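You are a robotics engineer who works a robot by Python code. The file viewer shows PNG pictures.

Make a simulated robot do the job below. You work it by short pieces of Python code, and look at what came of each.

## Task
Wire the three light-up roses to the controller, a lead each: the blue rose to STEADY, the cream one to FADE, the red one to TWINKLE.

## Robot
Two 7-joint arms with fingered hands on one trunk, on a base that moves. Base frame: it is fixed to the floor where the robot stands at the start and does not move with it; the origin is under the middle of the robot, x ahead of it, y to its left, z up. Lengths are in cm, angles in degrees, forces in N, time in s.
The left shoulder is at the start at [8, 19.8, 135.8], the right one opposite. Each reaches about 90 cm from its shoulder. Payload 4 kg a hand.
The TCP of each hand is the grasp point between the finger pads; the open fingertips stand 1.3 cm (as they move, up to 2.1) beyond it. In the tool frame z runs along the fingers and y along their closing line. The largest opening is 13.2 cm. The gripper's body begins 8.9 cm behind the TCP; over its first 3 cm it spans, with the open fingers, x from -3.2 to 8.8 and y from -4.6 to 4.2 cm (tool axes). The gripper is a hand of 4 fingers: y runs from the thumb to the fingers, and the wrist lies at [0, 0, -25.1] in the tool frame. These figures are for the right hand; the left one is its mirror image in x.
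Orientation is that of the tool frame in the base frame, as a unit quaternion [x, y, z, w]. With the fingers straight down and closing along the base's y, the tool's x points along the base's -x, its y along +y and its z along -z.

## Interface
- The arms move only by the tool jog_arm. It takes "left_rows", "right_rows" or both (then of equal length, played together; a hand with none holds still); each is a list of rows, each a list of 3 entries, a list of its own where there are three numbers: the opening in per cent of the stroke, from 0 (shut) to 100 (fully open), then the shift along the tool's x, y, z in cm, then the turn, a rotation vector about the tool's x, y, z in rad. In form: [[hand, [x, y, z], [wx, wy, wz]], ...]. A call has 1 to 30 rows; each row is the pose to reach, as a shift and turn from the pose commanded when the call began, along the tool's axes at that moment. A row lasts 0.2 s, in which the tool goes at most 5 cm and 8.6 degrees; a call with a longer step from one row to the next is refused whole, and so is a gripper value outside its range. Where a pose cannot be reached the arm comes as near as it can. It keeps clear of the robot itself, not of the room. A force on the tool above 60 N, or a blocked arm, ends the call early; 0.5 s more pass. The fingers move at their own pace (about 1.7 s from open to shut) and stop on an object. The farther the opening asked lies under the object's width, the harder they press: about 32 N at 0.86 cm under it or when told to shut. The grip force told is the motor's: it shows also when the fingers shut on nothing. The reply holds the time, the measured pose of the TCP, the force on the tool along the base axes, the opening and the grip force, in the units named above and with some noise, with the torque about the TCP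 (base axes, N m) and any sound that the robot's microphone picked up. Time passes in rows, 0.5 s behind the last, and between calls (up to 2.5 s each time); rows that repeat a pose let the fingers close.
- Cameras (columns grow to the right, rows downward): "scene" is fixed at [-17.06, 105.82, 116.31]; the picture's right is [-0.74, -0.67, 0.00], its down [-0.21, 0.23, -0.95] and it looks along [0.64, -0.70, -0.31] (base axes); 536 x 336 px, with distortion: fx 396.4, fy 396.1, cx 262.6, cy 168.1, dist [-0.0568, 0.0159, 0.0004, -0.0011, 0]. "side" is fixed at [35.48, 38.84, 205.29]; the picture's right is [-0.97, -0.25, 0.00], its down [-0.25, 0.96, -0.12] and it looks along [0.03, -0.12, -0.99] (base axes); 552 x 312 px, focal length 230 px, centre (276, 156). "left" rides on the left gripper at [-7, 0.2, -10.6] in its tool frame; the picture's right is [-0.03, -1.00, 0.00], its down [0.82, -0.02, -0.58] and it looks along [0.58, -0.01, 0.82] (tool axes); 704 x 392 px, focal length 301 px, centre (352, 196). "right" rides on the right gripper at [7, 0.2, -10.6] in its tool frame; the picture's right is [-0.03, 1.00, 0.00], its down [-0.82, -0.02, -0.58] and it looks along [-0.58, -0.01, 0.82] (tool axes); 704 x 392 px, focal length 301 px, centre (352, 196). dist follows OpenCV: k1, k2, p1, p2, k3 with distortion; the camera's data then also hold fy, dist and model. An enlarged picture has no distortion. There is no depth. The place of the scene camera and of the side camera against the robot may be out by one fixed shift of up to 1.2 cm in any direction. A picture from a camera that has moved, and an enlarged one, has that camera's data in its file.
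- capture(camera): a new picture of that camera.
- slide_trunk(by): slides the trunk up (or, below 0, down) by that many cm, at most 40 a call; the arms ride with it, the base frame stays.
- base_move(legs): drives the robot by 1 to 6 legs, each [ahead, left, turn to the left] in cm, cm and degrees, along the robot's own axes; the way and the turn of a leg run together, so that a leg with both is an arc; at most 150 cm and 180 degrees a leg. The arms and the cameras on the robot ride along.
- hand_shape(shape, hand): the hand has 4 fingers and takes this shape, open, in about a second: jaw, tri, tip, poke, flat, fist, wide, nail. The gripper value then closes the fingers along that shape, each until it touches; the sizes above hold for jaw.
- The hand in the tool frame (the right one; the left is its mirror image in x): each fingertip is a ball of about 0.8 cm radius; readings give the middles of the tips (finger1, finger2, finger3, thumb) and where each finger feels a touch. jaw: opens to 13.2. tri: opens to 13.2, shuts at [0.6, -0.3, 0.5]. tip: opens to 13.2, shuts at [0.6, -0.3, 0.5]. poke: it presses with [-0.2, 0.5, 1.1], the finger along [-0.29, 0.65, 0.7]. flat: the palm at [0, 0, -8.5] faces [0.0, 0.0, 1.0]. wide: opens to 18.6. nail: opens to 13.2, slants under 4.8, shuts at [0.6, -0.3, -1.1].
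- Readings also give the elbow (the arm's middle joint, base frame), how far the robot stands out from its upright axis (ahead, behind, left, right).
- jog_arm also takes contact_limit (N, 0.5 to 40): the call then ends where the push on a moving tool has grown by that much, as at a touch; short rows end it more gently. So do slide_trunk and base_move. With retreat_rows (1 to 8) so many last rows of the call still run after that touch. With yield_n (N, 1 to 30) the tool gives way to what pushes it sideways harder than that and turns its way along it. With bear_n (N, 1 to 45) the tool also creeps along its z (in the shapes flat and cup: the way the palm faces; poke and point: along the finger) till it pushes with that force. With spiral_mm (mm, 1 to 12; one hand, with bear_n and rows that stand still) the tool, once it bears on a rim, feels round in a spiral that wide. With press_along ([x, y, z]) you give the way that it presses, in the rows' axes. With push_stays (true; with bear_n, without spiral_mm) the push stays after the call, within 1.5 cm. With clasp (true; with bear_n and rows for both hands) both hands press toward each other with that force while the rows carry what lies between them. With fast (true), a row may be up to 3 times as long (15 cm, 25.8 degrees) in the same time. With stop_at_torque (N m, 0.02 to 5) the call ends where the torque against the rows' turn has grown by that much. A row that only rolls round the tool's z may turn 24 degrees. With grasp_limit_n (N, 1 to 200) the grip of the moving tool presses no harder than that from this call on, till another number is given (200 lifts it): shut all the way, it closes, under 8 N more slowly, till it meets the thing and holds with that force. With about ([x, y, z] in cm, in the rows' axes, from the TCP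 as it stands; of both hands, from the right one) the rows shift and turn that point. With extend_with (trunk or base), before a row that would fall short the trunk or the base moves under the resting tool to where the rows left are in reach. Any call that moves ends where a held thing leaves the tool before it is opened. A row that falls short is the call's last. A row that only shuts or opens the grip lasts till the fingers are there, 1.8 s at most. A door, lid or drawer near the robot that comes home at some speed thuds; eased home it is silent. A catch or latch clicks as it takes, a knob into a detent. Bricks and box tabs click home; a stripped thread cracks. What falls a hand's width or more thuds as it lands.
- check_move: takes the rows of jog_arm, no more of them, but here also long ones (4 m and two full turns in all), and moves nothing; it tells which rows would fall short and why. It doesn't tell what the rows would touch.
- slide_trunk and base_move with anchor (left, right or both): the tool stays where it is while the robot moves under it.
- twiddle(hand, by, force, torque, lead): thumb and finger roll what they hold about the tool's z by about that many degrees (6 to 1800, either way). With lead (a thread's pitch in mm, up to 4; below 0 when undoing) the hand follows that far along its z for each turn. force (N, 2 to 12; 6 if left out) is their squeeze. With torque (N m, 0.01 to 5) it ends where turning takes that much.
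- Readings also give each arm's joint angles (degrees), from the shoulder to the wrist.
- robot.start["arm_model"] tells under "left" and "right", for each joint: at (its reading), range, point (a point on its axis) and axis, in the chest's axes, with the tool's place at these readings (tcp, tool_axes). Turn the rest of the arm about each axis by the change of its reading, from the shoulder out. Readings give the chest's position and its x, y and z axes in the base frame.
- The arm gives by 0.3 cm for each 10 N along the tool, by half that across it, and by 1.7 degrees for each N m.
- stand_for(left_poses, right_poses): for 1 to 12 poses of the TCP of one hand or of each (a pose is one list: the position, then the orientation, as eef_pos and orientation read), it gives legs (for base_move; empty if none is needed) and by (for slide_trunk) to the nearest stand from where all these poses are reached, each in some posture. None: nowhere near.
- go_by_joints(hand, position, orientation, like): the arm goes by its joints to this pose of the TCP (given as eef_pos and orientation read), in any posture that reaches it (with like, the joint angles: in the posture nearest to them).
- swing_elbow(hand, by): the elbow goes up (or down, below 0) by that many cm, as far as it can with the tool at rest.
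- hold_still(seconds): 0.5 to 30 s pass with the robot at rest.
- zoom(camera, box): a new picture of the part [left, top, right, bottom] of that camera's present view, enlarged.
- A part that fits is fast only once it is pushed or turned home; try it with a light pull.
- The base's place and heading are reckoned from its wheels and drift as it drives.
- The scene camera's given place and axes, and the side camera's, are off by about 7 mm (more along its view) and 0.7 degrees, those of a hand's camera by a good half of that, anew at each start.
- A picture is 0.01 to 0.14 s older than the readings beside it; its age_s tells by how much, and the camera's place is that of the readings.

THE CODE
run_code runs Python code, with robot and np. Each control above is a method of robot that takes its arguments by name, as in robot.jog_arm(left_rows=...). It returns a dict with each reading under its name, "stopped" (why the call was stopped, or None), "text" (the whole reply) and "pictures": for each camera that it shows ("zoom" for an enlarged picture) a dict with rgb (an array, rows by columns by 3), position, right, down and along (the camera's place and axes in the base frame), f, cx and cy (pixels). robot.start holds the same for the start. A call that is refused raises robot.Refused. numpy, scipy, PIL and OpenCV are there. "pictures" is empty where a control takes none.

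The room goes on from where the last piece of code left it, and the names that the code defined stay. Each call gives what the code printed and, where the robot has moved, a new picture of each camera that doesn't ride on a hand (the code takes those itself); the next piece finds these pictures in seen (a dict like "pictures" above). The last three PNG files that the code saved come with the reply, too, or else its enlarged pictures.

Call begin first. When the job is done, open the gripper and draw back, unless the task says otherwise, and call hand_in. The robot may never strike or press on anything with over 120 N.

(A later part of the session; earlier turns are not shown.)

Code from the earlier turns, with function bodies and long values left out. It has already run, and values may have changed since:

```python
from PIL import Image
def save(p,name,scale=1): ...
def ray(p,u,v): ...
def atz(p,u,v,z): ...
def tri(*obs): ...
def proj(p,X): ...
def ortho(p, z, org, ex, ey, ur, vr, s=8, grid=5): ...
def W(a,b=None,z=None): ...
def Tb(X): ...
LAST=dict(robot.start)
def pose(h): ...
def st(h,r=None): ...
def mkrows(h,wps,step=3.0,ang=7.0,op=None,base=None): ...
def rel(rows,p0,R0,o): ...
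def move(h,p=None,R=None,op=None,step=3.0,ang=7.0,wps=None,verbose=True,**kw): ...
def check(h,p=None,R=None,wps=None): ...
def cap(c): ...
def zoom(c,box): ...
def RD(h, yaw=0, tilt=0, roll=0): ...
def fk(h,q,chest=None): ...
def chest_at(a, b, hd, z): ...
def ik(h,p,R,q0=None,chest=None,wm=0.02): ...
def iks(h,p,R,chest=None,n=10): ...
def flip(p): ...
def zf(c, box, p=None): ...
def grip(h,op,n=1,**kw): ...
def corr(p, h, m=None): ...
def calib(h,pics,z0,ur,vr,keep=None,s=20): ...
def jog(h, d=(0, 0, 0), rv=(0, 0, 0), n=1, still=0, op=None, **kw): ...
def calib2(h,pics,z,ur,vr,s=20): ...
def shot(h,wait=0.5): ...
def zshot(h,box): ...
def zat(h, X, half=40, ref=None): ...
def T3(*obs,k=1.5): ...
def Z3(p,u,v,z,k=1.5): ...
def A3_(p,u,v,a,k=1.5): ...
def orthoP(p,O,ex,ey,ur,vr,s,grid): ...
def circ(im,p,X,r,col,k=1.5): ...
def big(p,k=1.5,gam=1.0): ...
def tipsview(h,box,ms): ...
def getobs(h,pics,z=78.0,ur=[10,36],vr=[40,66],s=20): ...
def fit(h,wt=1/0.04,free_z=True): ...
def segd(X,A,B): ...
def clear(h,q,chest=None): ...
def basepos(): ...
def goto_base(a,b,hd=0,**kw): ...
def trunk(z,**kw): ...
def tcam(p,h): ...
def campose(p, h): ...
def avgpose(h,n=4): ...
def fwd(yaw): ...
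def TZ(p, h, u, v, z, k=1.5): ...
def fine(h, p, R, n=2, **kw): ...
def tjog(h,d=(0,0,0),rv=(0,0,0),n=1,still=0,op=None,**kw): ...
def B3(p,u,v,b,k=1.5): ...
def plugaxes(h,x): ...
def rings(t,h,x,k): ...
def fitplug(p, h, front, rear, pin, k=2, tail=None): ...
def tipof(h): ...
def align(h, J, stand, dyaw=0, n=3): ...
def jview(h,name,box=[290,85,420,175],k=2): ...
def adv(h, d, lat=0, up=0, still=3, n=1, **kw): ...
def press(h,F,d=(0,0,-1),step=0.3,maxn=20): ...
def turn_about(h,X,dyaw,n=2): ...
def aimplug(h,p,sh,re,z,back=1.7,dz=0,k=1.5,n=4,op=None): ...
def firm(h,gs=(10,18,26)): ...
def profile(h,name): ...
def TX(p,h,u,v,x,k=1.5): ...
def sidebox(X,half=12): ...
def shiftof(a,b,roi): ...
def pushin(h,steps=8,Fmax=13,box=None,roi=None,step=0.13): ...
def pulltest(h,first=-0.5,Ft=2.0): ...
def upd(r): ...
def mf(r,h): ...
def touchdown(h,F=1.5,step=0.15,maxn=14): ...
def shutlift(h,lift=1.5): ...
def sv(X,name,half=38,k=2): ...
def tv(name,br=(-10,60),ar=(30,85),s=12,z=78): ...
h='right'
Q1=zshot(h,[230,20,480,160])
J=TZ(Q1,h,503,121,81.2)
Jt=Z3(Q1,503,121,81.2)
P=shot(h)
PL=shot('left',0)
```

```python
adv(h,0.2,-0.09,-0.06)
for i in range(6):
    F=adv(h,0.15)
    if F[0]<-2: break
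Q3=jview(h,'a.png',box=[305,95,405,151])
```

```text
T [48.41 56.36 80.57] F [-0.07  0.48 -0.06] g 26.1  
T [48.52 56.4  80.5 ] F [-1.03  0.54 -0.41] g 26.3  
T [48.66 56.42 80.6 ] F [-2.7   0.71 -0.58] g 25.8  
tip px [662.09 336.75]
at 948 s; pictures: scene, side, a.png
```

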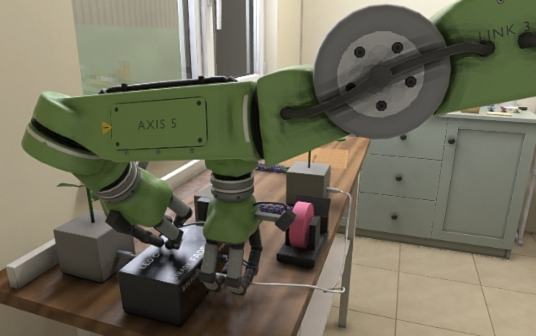

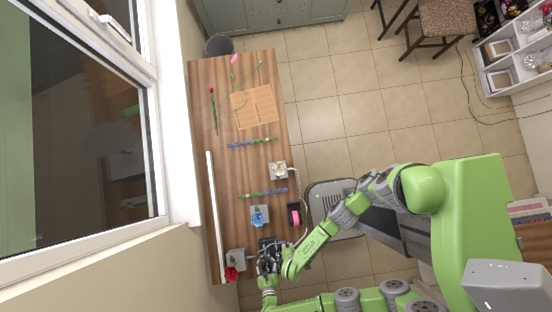

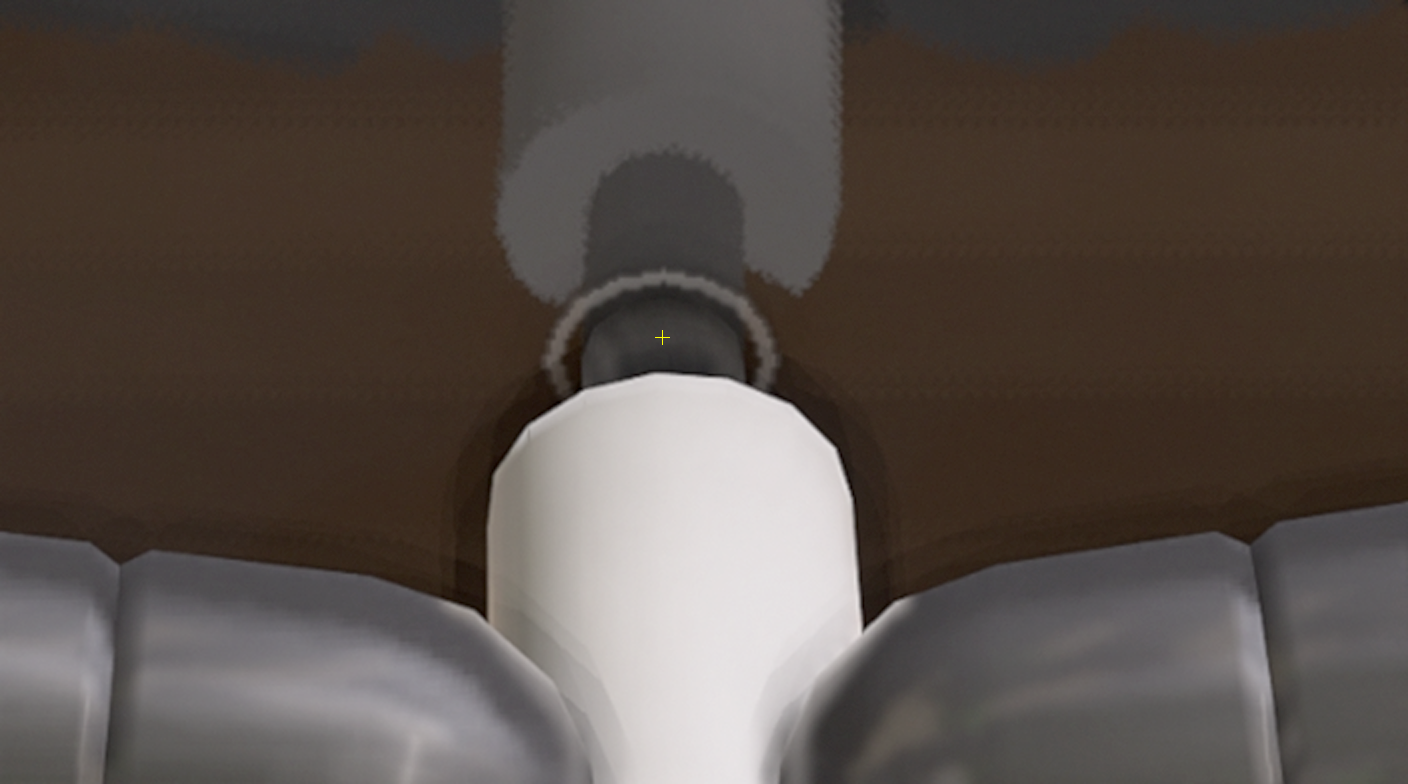

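```python
pushin(h,13,13)
Q3=jview(h,'a.png',box=[305,95,405,151])
print(mf(LAST,'left'))
PL=shot('left',0);Image.fromarray(big(PL)).save('b.png')
```

```text
T [48.67 56.36 80.56] F [-3.81  0.83 -0.27] g 25.7  
T [48.8  56.31 80.52] F [-4.62  0.22  0.45] g 26.0  
T [48.86 56.32 80.51] F [-6.72  0.18  0.15] g 26.0  
T [48.9  56.34 80.46] F [-7.98  0.79  0.47] g 25.9  
T [48.98 56.42 80.41] F [-9.69  0.88  0.47] g 26.2  
T [49.28 56.35 80.47] F [-9.12  0.11  1.74] g 26.0  
T [49.46 56.38 80.44] F [-8.47  0.74  0.86] g 25.6  ['heard: snap']
T [49.49 56.35 80.41] F [-8.16 -0.01  0.42] g 26.1  
T [49.52 56.36 80.39] F [-9.84 -0.39  1.77] g 26.1  
T [49.54 56.35 80.41] F [-13.24   0.79   1.32] g 26.2  
tip px [662.09 336.75]
[ 2.32 -0.22 19.21]
at 957 s; pictures: scene, side, a.png, b.png
```

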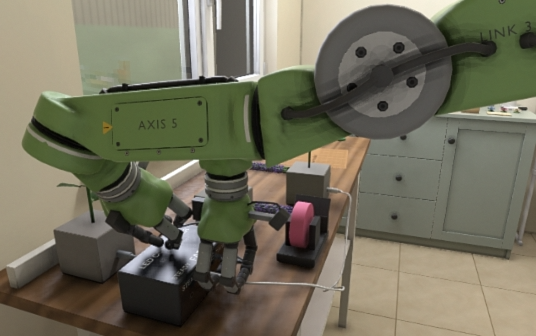

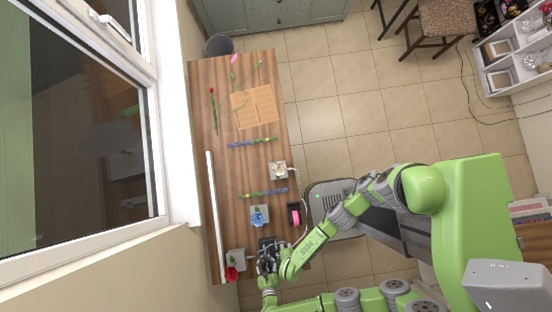

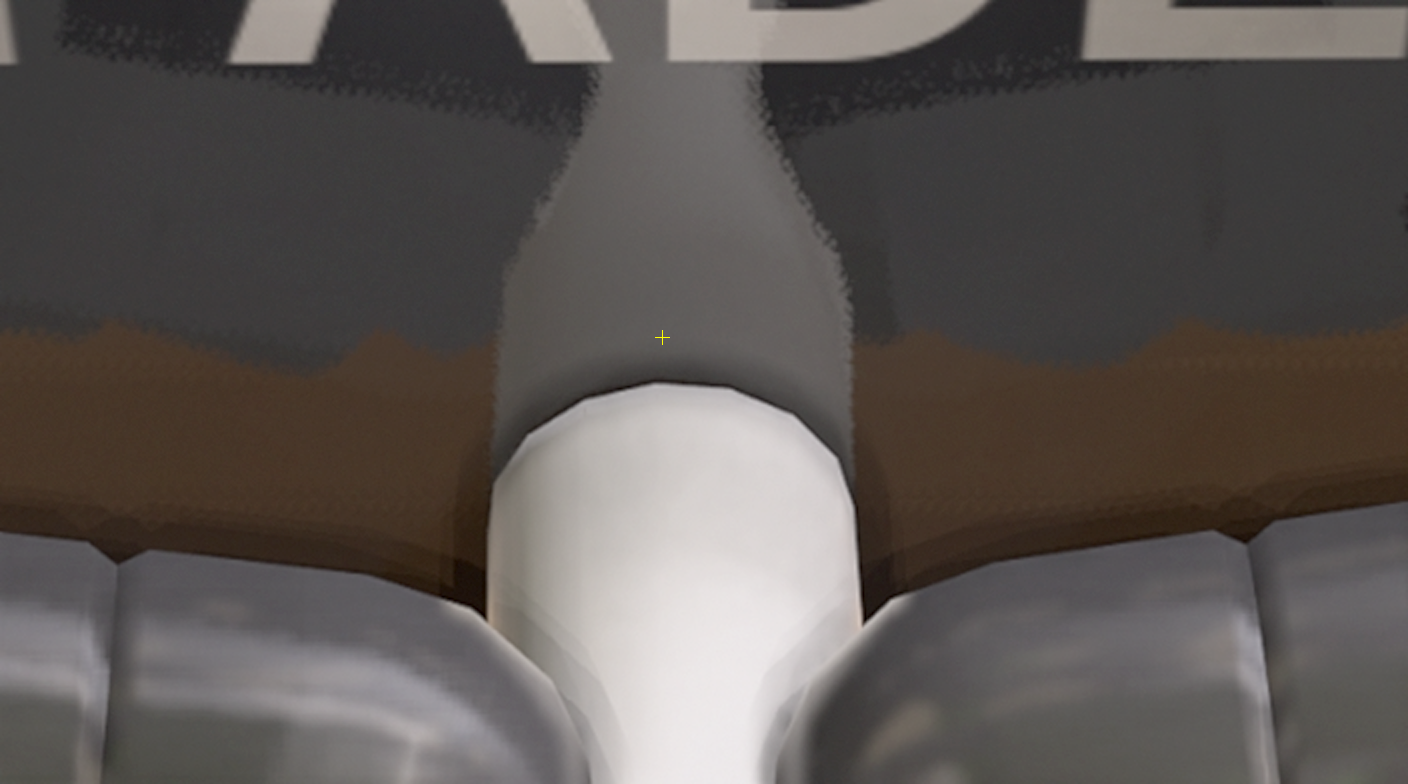

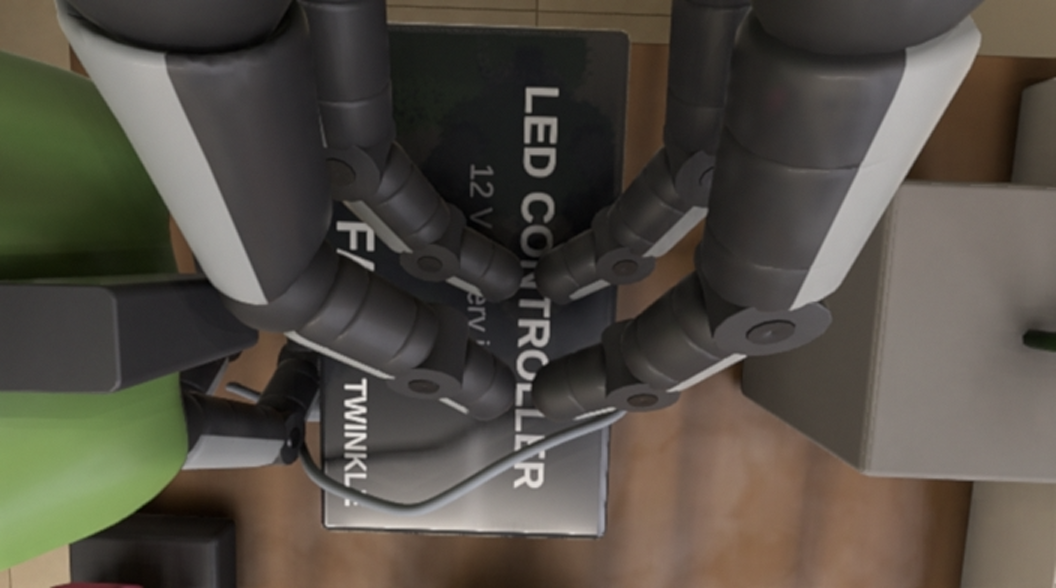

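```python
pulltest(h)
r=grip(h,15,n=4);print(mf(r,h))
r=jog(h,(-0.3,0,2.5),n=5,contact_limit=4);print(r['stopped'],mf(r,h))
r=jog(h,(-7,1,4),n=5,contact_limit=4);print(r['stopped'])
r=jog('left',(0,0,1.5),n=3);r=jog('left',(0,3,4),n=3)
P=shot(h);Image.fromarray(big(P)).save('c.png')
PL=shot('left',0);Image.fromarray(big(PL)).save('b.png')
```

```text
T [49.51 56.37 80.46] F [-0.75 -0.2  -0.19] g 25.9  
T [49.42 56.36 80.66] F [ 2.94  0.02 -0.76] g 25.9  
T [49.42 56.37 80.65] F [ 1.02 -0.67 -0.48] g 25.9  
T [49.41 56.37 80.65] F [ 0.75 -1.1  -0.4 ] g 26.4  
[ 0.11 -0.22 -0.11]
None [-0.6 -0.9 -0.1]
None
at 972 s; pictures: scene, side, c.png, b.png
```

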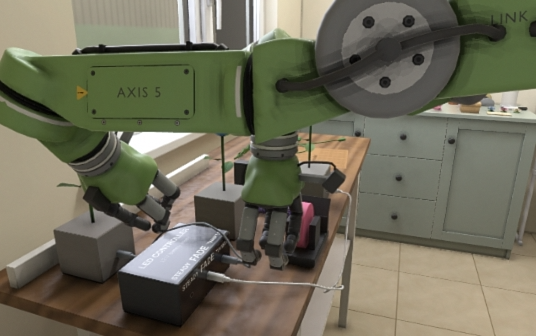

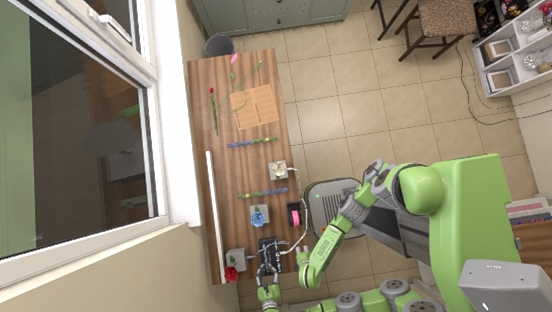

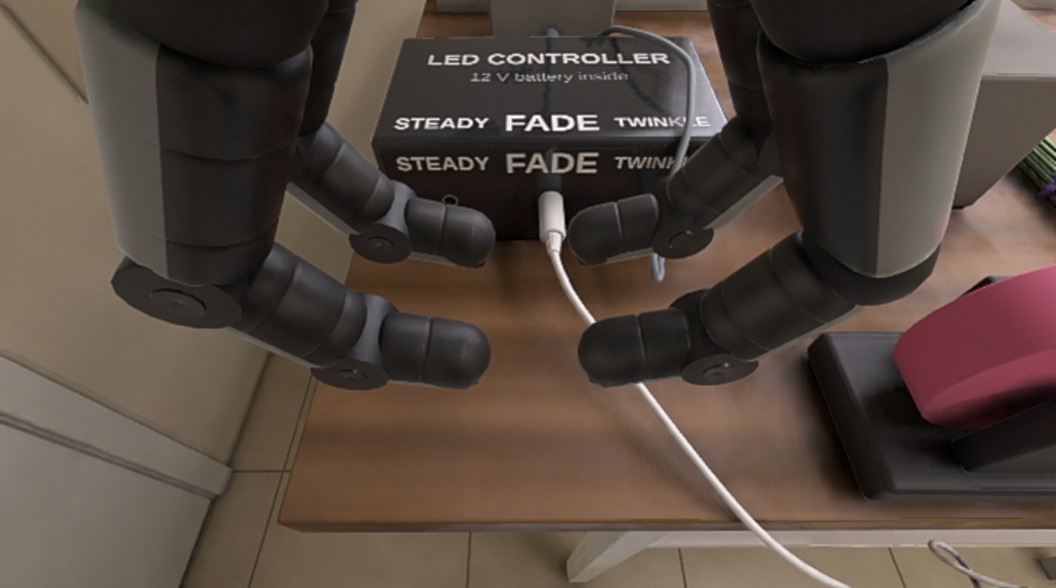

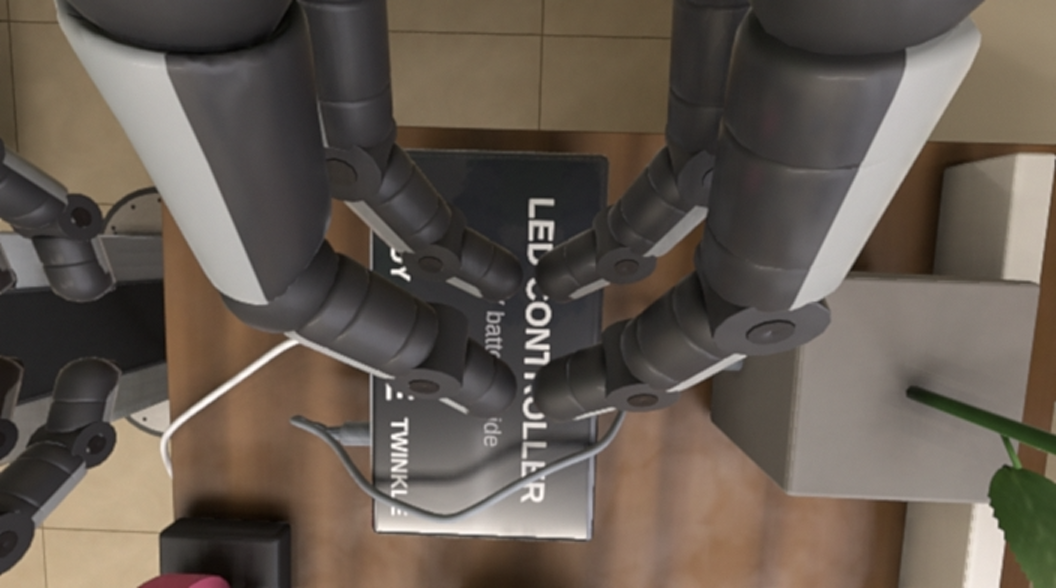

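```python
wl=[(W(57,72,95),RD('left',90,-40)),(W(56,82,97),RD('left',45,0)),(W(54,84,106),RD('left',0,35)),(W(52,76,112),RD('left',0,40))]
print(check('left',wps=wl))
r=move('left',wps=wl,step=3,ang=7)
wr=[(W(42,54,97),RD('right',0,5)),(W(47,40,112),RD('right',0,35))]
print(check('right',wps=wr))
for P_,R_ in wr:
    q,e,m=ik('right',P_,R_);print(q,e,m,clear('right',q))
```

```text
every row is in reach
left fingertips at the last pose, as now bent (base frame): [[17.1, 88.8, 110.7], [19.7, 89.8, 113.0], [19.0, 91.6, 112.9], [16.4, 90.6, 110.7]]
left T [ 51.83  75.68 112.17] x [ 0.77 -0.    0.64] z [ 0.64  0.01 -0.77] F [ 0.42 -0.29  0.3 ] w 0.36 g 0.1 stop None t 977.7
every row is in reach
right fingertips at the last pose, as now bent (base frame): [[24.8, 55.9, 111.7], [27.5, 57.1, 113.8], [28.9, 53.7, 113.8], [26.2, 52.6, 111.7]]
[ -43.2   -25.69   79.18   63.32   57.45 -149.06   12.65] 0.003059767515680119 14.937635470195175 {'cream': np.float64(24.5), 'blue': np.float64(16.4), 'red': np.float64(22.9)}
[ -29.86  -39.51   77.42  106.9    42.05 -147.69  -11.95] 0.0037942965285312855 16.308561521196253 {'cream': np.float64(20.3), 'blue': np.float64(11.1), 'red': np.float64(26.5)}
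at 978 s; pictures: scene, side
```

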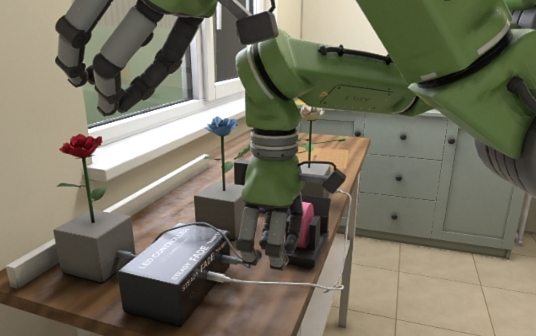

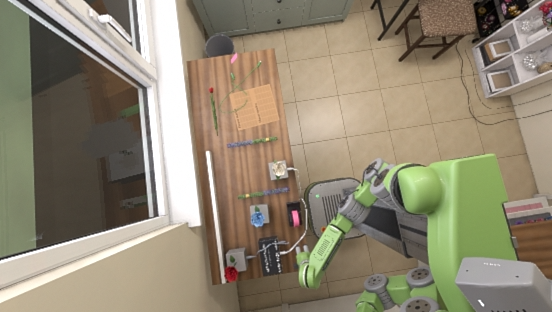

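```python
r=move('right',wps=wr,step=3,ang=7)
print(LAST['left_elbow'],LAST['right_elbow'])
goto_base(-7,48)
goto_base(-7,-45)
upd(robot.hand_shape(shape='nail',hand='left'));grip('left',28,n=2);grip('right',28,n=2)
tv('b.png');st('left');st('right')
```

```text
right T [ 46.9   39.94 111.85] x [-0.82 -0.   -0.57] z [ 0.57  0.01 -0.82] F [ 0.97 -0.53  0.3 ] w 2.03 g 0.1 stop None t 980.5
[-12.61, 69.53, 109.16] [0.3, 30.81, 112.52]
base [-7.22 47.86  0.  ] None
base [ -7.24 -45.32  -0.4 ] None
left T [ 39.83 -18.07 112.19] x [ 0.77 -0.01  0.64] z [ 0.64  0.   -0.77] F [-0.17  0.62  0.2 ] w 3.71 g 0.1 stop None t 992.9
right T [ 34.75 -53.77 111.83] x [-0.82  0.   -0.57] z [ 0.57  0.01 -0.82] F [-0.47 -0.34  0.4 ] w 3.52 g 0.0 stop None t 992.9
at 993 s; pictures: scene, side, b.png
```

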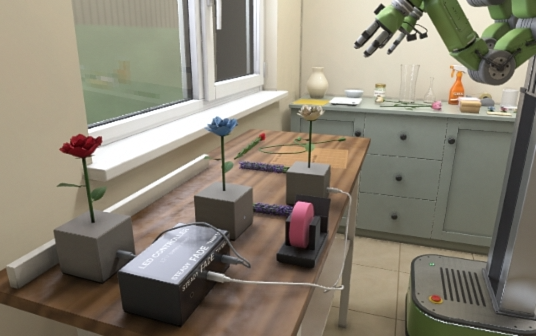

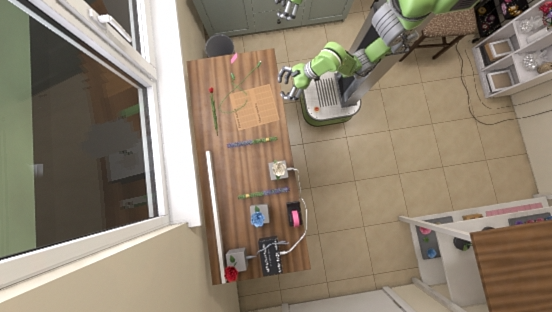

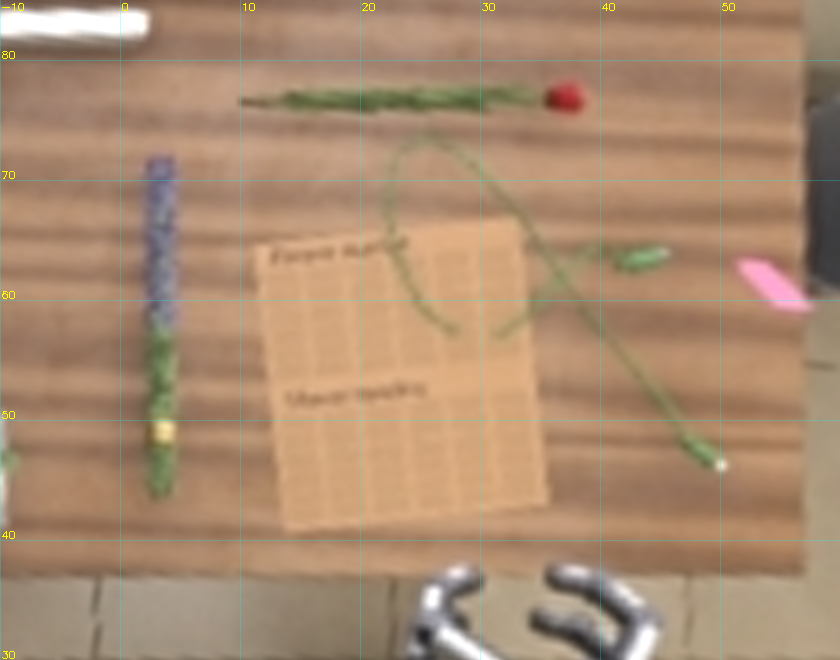

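```python
h='left'
goto_base(4,-50)
trunk(133)
wl=[(W(56,-30,100),RD(h,-30,15)),(W(62.7,-40.5,88),RD(h,-75)),(W(62.7,-40.5,83.5),RD(h,-75))]
print(check('right',W(44,-72,110),RD('right',-20,35)))
move('right',W(44,-72,110),RD('right',-20,35))
print(check(h,wps=wl))
```

```text
base [  4.33 -50.12  -0.6 ] None
chest 133.29 None
every row is in reach
right fingertips at the last pose, as now bent (base frame): [[66.6, -46.4, 109.7], [69.5, -46.1, 111.8], [69.8, -51.5, 111.8], [66.9, -51.7, 109.7]]
right T [ 43.95 -71.84 109.79] x [-0.77  0.28 -0.57] z [ 0.54 -0.2  -0.82] F [1.06 0.2  0.8 ] w 3.52 g 0.0 stop None t 997.8
every row is in reach
left fingertips at the last pose, as now bent (base frame): [[70.5, -12.8, 84.6], [72.7, -15.6, 84.6], [76.8, -12.4, 84.6], [74.6, -9.6, 84.6]]
at 998 s; pictures: scene, side
```

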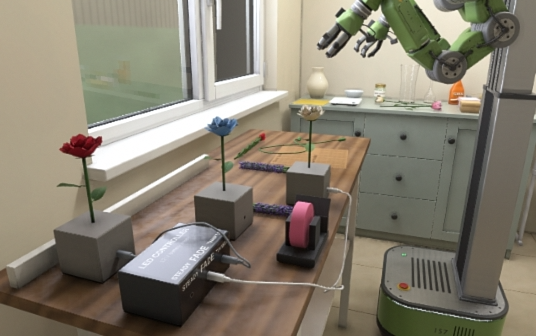

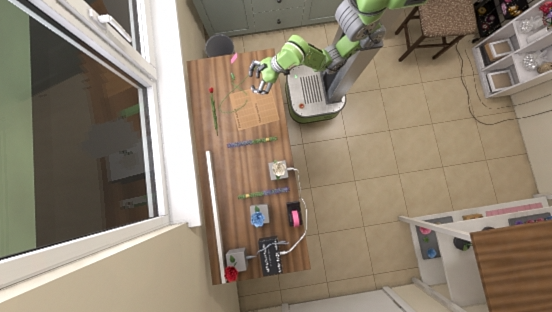

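```python
move(h,wps=wl,step=2.5)
P=shot(h);Image.fromarray(big(P)).save('c.png')
Q=zshot(h,[250,150,460,320]);Image.fromarray(big(Q)).save('b.png')
```

```text
left T [ 62.64 -40.87  83.49] x [ 0.26 -0.97 -0.  ] z [-0.  0. -1.] F [0.66 0.26 0.4 ] w 3.71 g 0.1 stop None t 1001.3
at 1002 s; pictures: scene, side, c.png, b.png
```

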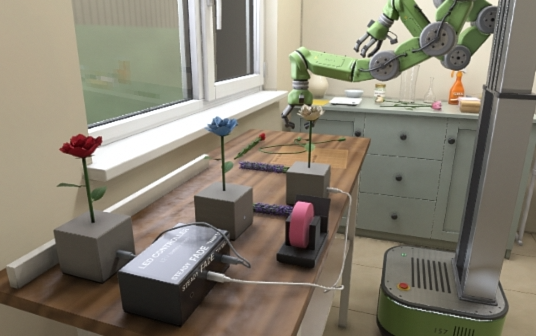

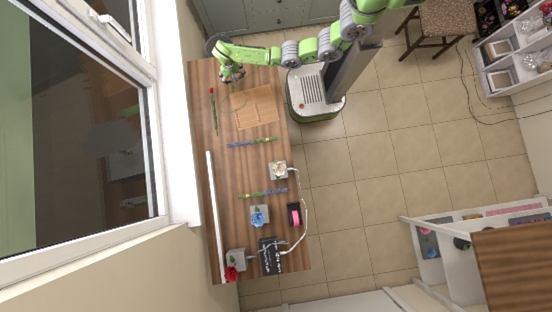

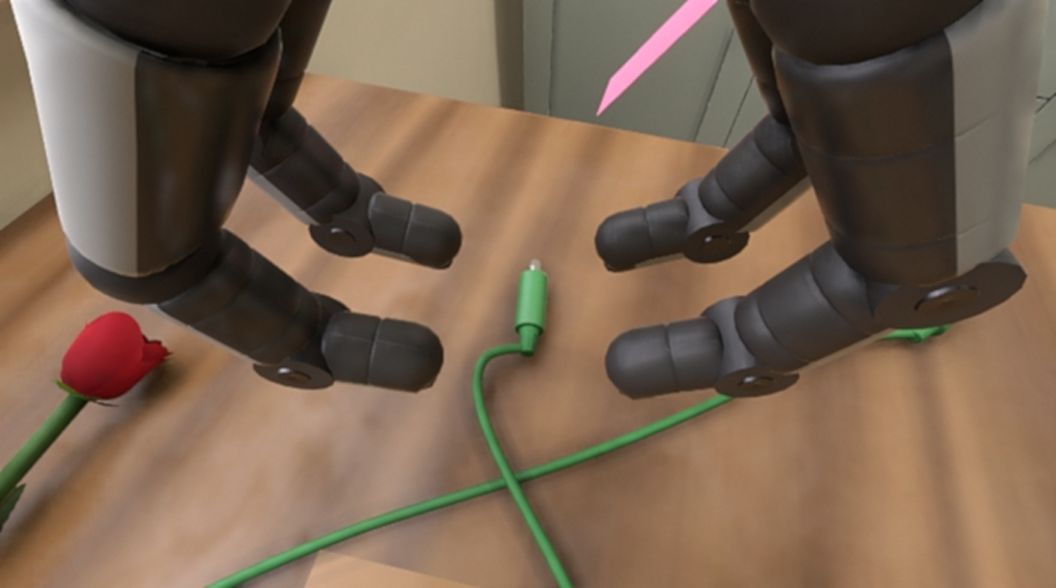

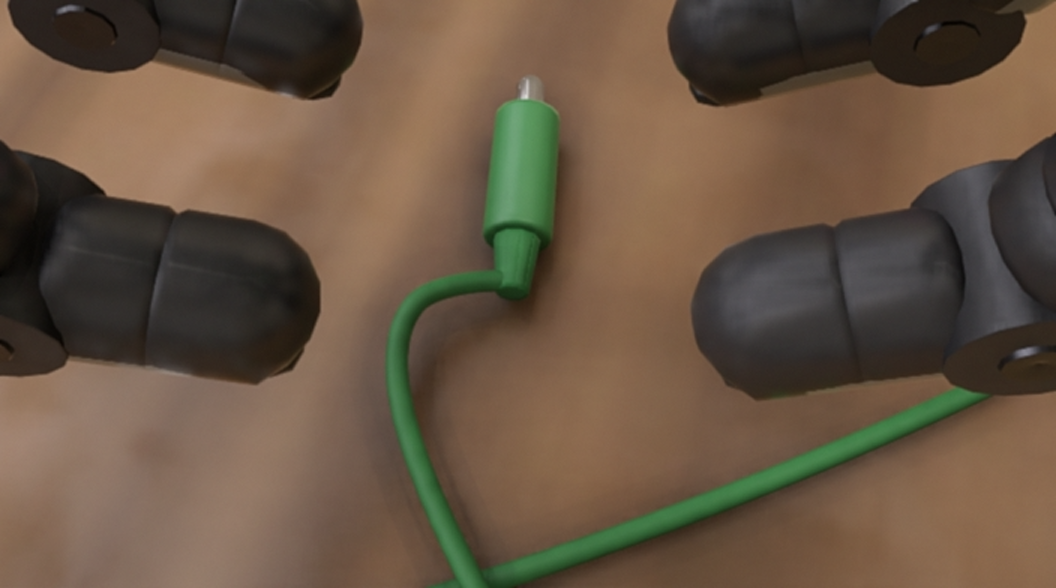

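```python
aimplug(h,Q,(528,119),(518,241),78.6,back=1.8,dz=3.2,op=42)
st(h)
upd(robot.hold_still(seconds=0.5))
Q=zshot(h,[200,125,510,300]);Image.fromarray(big(Q)).save('b.png')
```

```text
S [5.13 0.13 4.99] len 2.586543859879922 turn 2.660422293774066 shift [ 1.53 -0.03]
left T [ 63.06 -42.27  80.37] x [ 0.21 -0.98 -0.  ] z [-0.  0. -1.] F [-1.14 -0.38 -0.6 ] w 5.42 g 0.0 stop None t 1003.0
at 1004 s; pictures: scene, side, b.png
```

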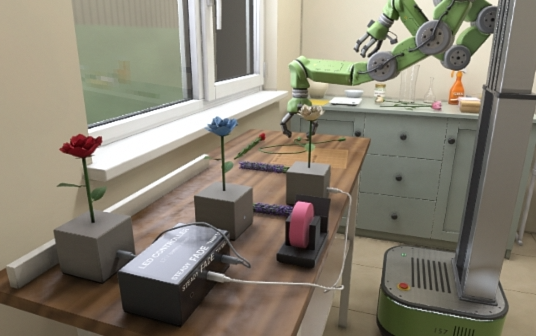

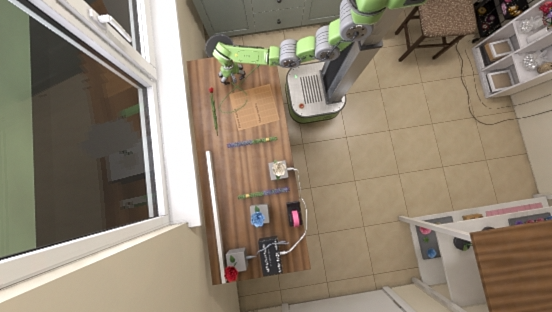

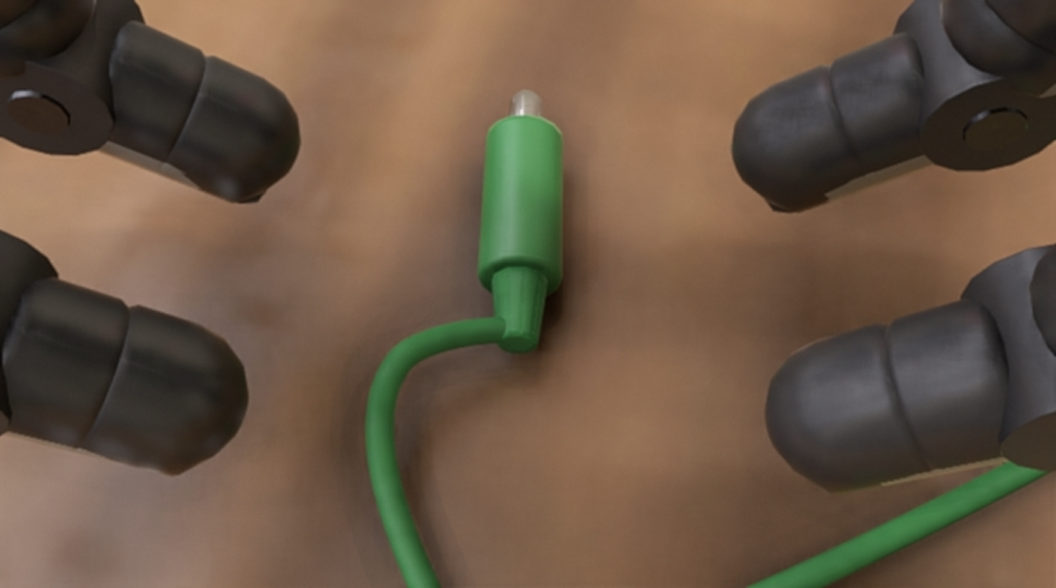

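```python
aimplug(h,Q,(525,139),(520,277),78.6,back=1.8,dz=1.3,op=42)
r=grip(h,32,n=3);print(mf(r,h))
r=tjog(h,(0,0,0.7),n=2,still=2);print(mf(r,h))
for o in (26,21,17): r=grip(h,o,n=2);print(mf(r,h))
st(h)
Q=zshot(h,[250,105,460,255]);Image.fromarray(big(Q)).save('b.png')
```

```text
S [3.79 0.09 1.67] len 2.5186728761199477 turn 0.41437125179962137 shift [0.19 0.06]
[-0.1  -0.24  0.  ]
[ 0.56 -0.26 -0.01]
[-0.03  0.21  0.11]
[-0.23 -0.13 -0.01]
[-0.11  0.04 -0.25]
left T [ 63.11 -42.33  78.24] x [ 0.21 -0.98  0.  ] z [ 0. -0. -1.] F [-0.14  0.17  0.4 ] w 2.09 g 0.0 stop None t 1010.3
at 1010 s; pictures: scene, side, b.png
```

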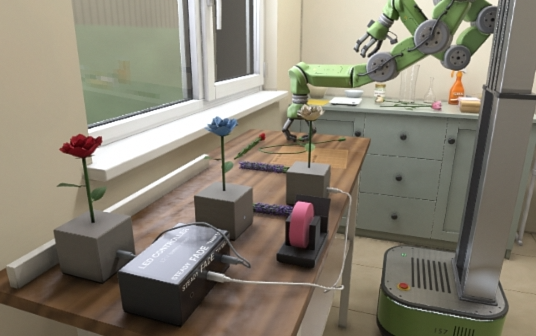

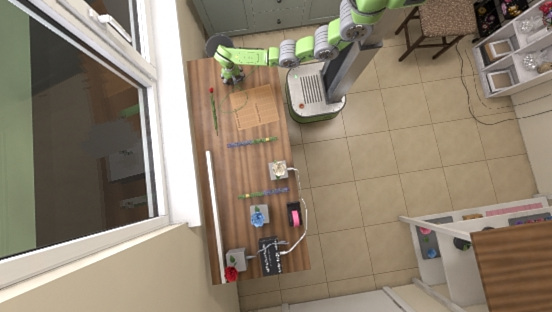

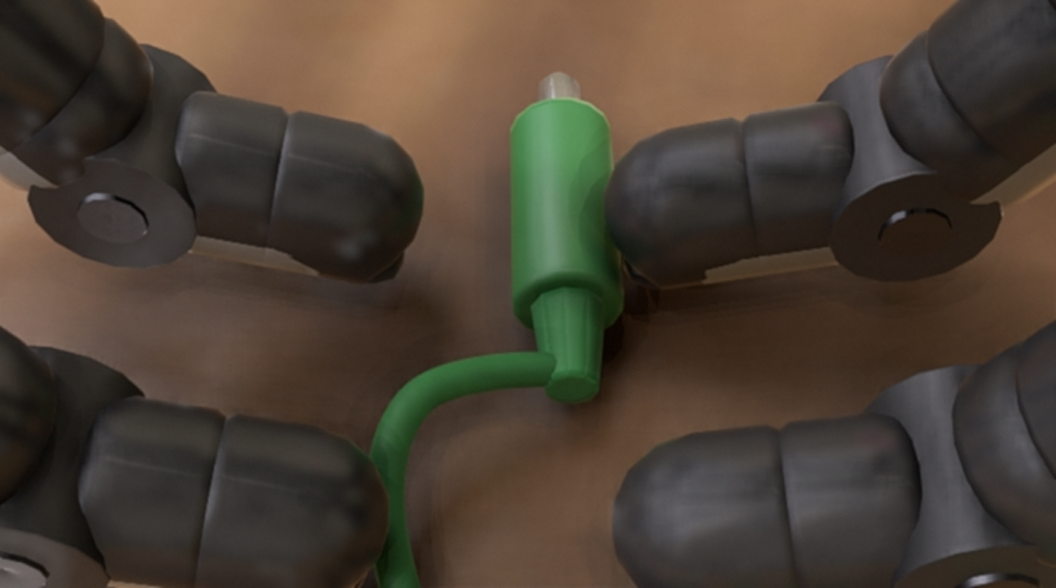

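```python
S_=TZ(Q,h,560,129,78.6);E_=TZ(Q,h,567,305,78.6);print(S_,E_)
tjog(h,(0,0.3,0.15),still=2)
r=grip(h,12.5,n=3)
touchdown(h,F=2.5,maxn=8)
Q=zshot(h,[250,105,460,255]);Image.fromarray(big(Q)).save('b.png')
```

```text
[ 3.74  0.49 -0.4 ] [ 1.14  0.57 -0.4 ]
  td 77.89 [-0.02  0.15  0.58] None 
  td 77.82 [-0.06  0.3   0.3 ] None 
  td 77.68 [ 0.09 -0.15  2.08] [[-1.9, 1.63, -0.31], [1.79, 1.6, -0.24], None, [-2.0, -1.46, -0.23]] 
  td 77.65 [-0.48  0.63  3.75] [[-1.87, 1.53, -0.27], [1.77, 1.58, -0.3], [1.8, -1.59, -0.26], [-1.65, -1.32, -0.3]]
at 1016 s; pictures: scene, side, b.png
```

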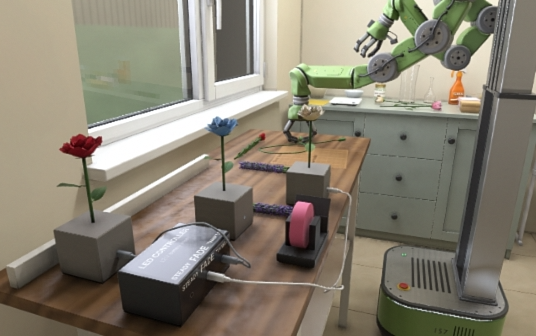

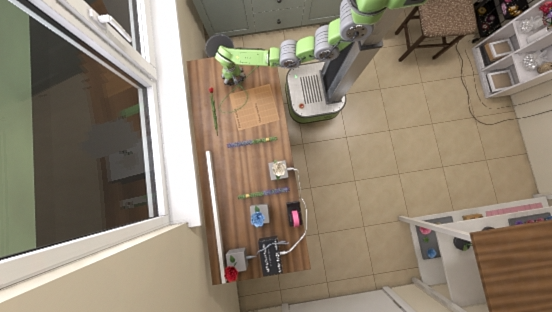

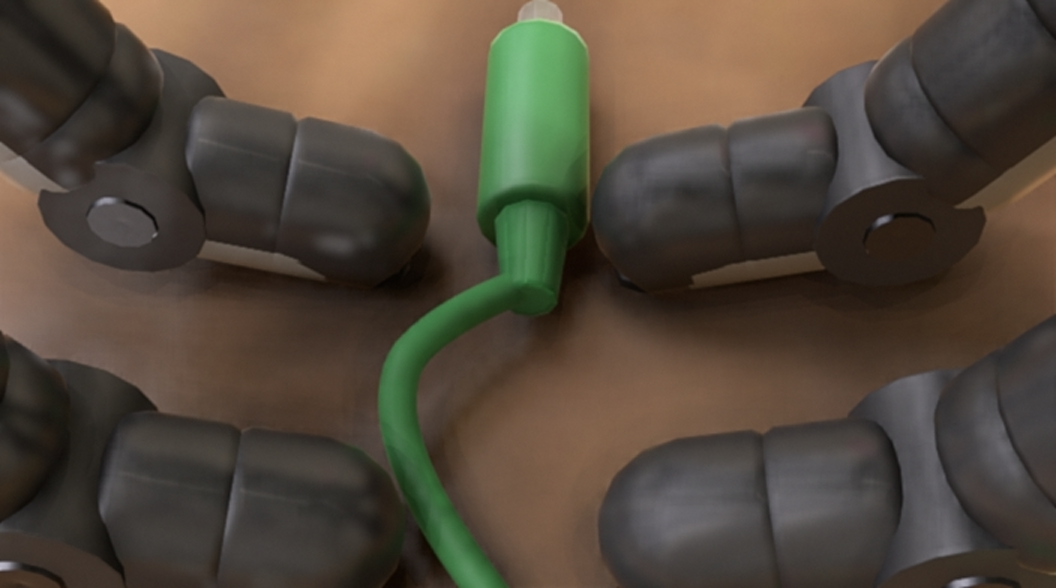

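```python
S_=TZ(Q,h,539,52,78.3);E_=TZ(Q,h,532,222,78.3);print(S_,E_)
tjog(h,(0,0,-0.35),still=1)
aimplug(h,Q,(539,52),(532,222),78.3,back=1.6,dz=0,n=4)
Q=zshot(h,[250,105,460,255]);Image.fromarray(big(Q)).save('a.png')
touchdown(h,F=2.5,maxn=8)
Q=zshot(h,[250,105,460,255]);Image.fromarray(big(Q)).save('b.png')
```

```text
[ 4.7   0.23 -0.73] [ 1.99  0.19 -0.73]
S [ 4.7   0.23 -0.73] len 2.707958406982199 turn 0.8057626800172821 shift [1.3  0.18]
  td 77.81 [ 0.01 -0.15 -0.45] None 
  td 77.72 [ 0.03 -0.04  2.34] [[-1.83, 1.56, -0.37], [1.88, 1.53, -0.44], [1.79, -1.69, -0.32], None] 
  td 77.7 [ 0.02 -0.57  5.96] [[-1.75, 1.54, -0.31], [1.86, 1.57, -0.35], [1.82, -1.54, -0.37], [-1.77, -1.59, -0.33]]
at 1021 s; pictures: scene, side, a.png, b.png
```

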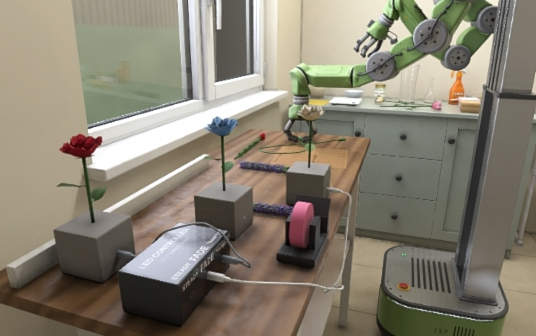

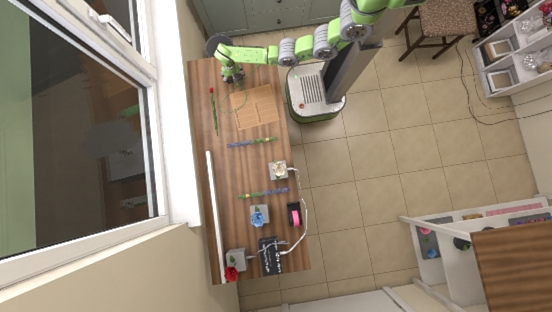

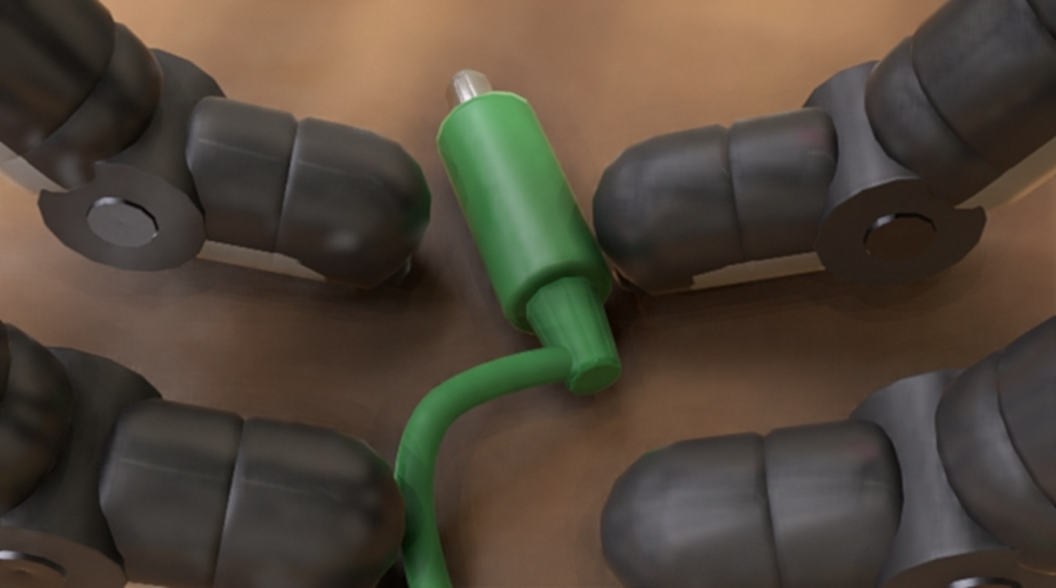

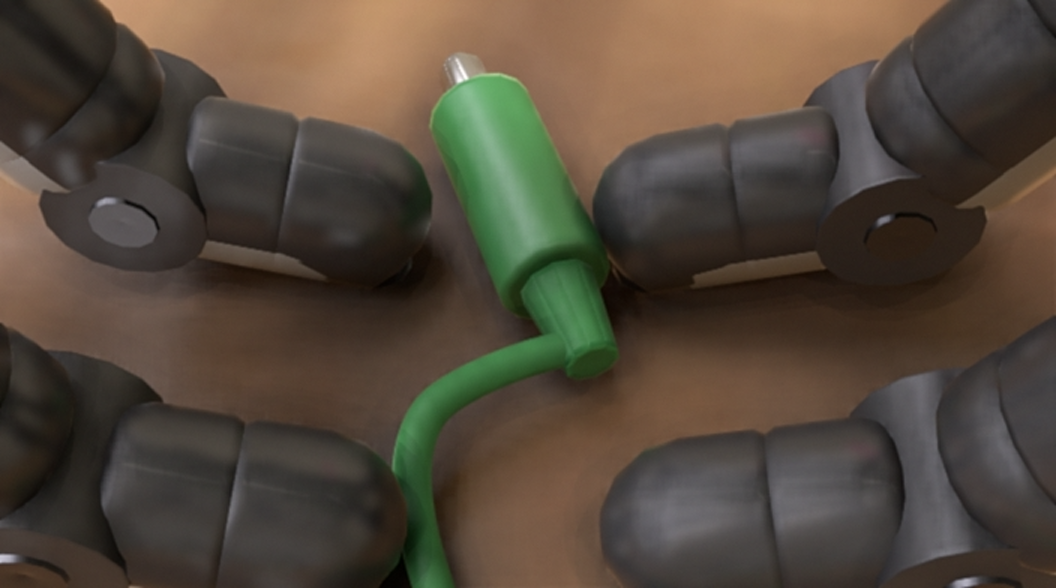

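```python
shutlift(h)
Q=zshot(h,[250,105,460,255]);Image.fromarray(big(Q)).save('b.png')
```

```text
shut None 4.6 [[-1.86, 0.6, -0.93], [1.8, 1.64, -0.95], [1.86, -1.43, -1.17], [-1.78, -0.87, -1.08]] [[-1.78, 0.65, -0.24], [1.43, 0.99, -0.95], [2.18, -0.89, -0.94], [-1.79, -0.8, -0.24]]
 lift None 5.0 [[-1.77, 0.63, -1.02], [1.84, 1.39, -1.2], [1.74, -1.2, -1.12], [-1.78, -0.87, -1.08]] [None, [1.61, 0.89, -0.96], [2.04, -0.56, -1.09], None]
at 1024 s; pictures: scene, side, b.png
```

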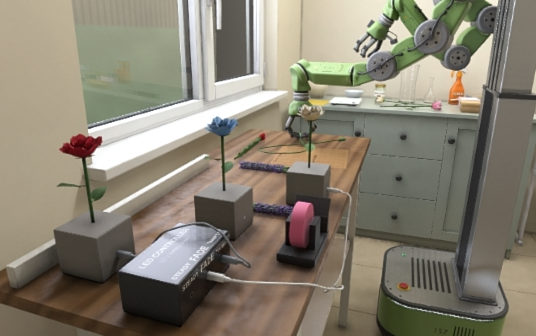

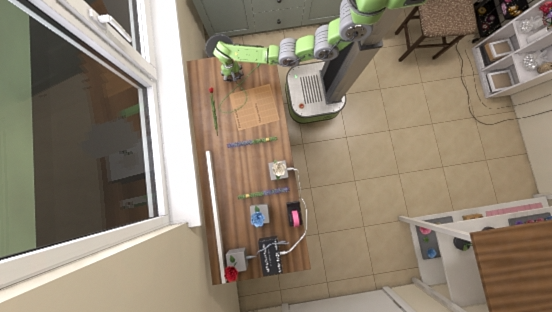

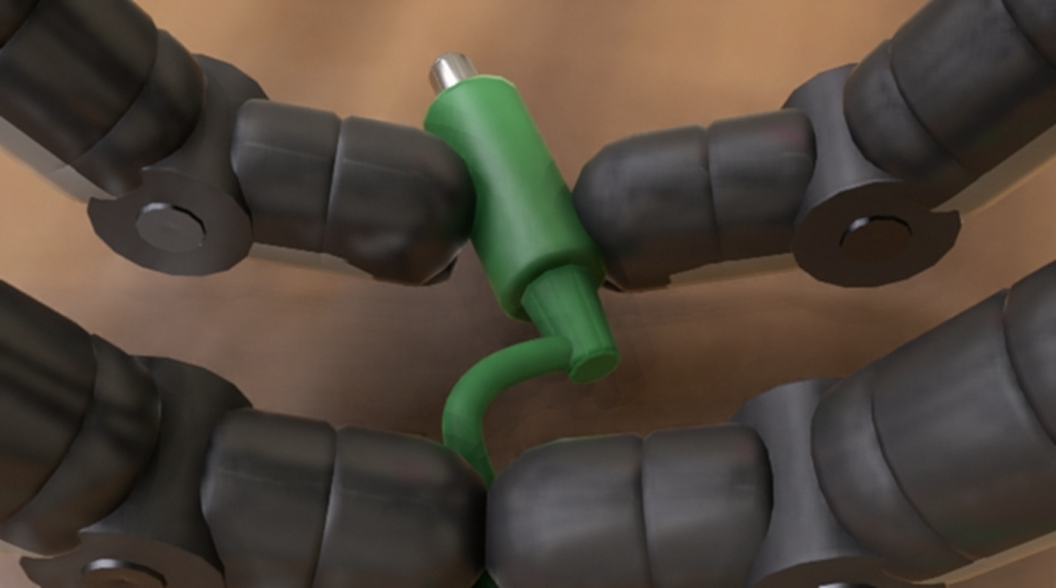

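```python
firm(h,(10,15))
trunk(129,anchor='left')
wl=[(W(65,-45,82),RD(h,-74)),(W(66,-46.5,79),RD(h,-72))]
print(check(h,wps=wl))
move(h,wps=wl,step=0.8)
Q=zshot(h,[200,105,510,280]);Image.fromarray(big(Q)).save('b.png');print(LAST[h+'_touch'])
P=shot(h);Image.fromarray(big(P)).save('c.png')
```

```text
10 None 9.6 [[-1.76, 0.53, -1.09], [1.83, 1.29, -1.05], [1.79, -1.12, -1.18], [-1.78, -0.82, -1.04]] [None, [1.7, 0.81, -1.08], [1.96, -0.43, -1.11], None]
15 None 14.8 [[-1.76, 0.53, -1.09], [1.77, 1.36, -1.15], [1.8, -1.01, -1.16], [-1.78, -0.82, -1.04]] [None, [1.58, 0.87, -1.11], [2.0, -0.52, -1.11], None]
chest 129.43 None
every row is in reach
left fingertips at the last pose, as now bent (base frame): [[77.4, -15.6, 80.0], [79.3, -18.8, 80.1], [80.9, -17.3, 80.1], [78.4, -14.7, 80.0]]
left T [ 66.04 -46.42  78.91] x [ 0.31 -0.95 -0.  ] z [-0.  0. -1.] F [-0.11  0.26 -0.2 ] w 0.18 g 15.2 stop None t 1029.5
[None, [1.68, 0.7, -1.12], [2.03, -0.51, -1.09], None]
at 1030 s; pictures: scene, side, b.png, c.png
```

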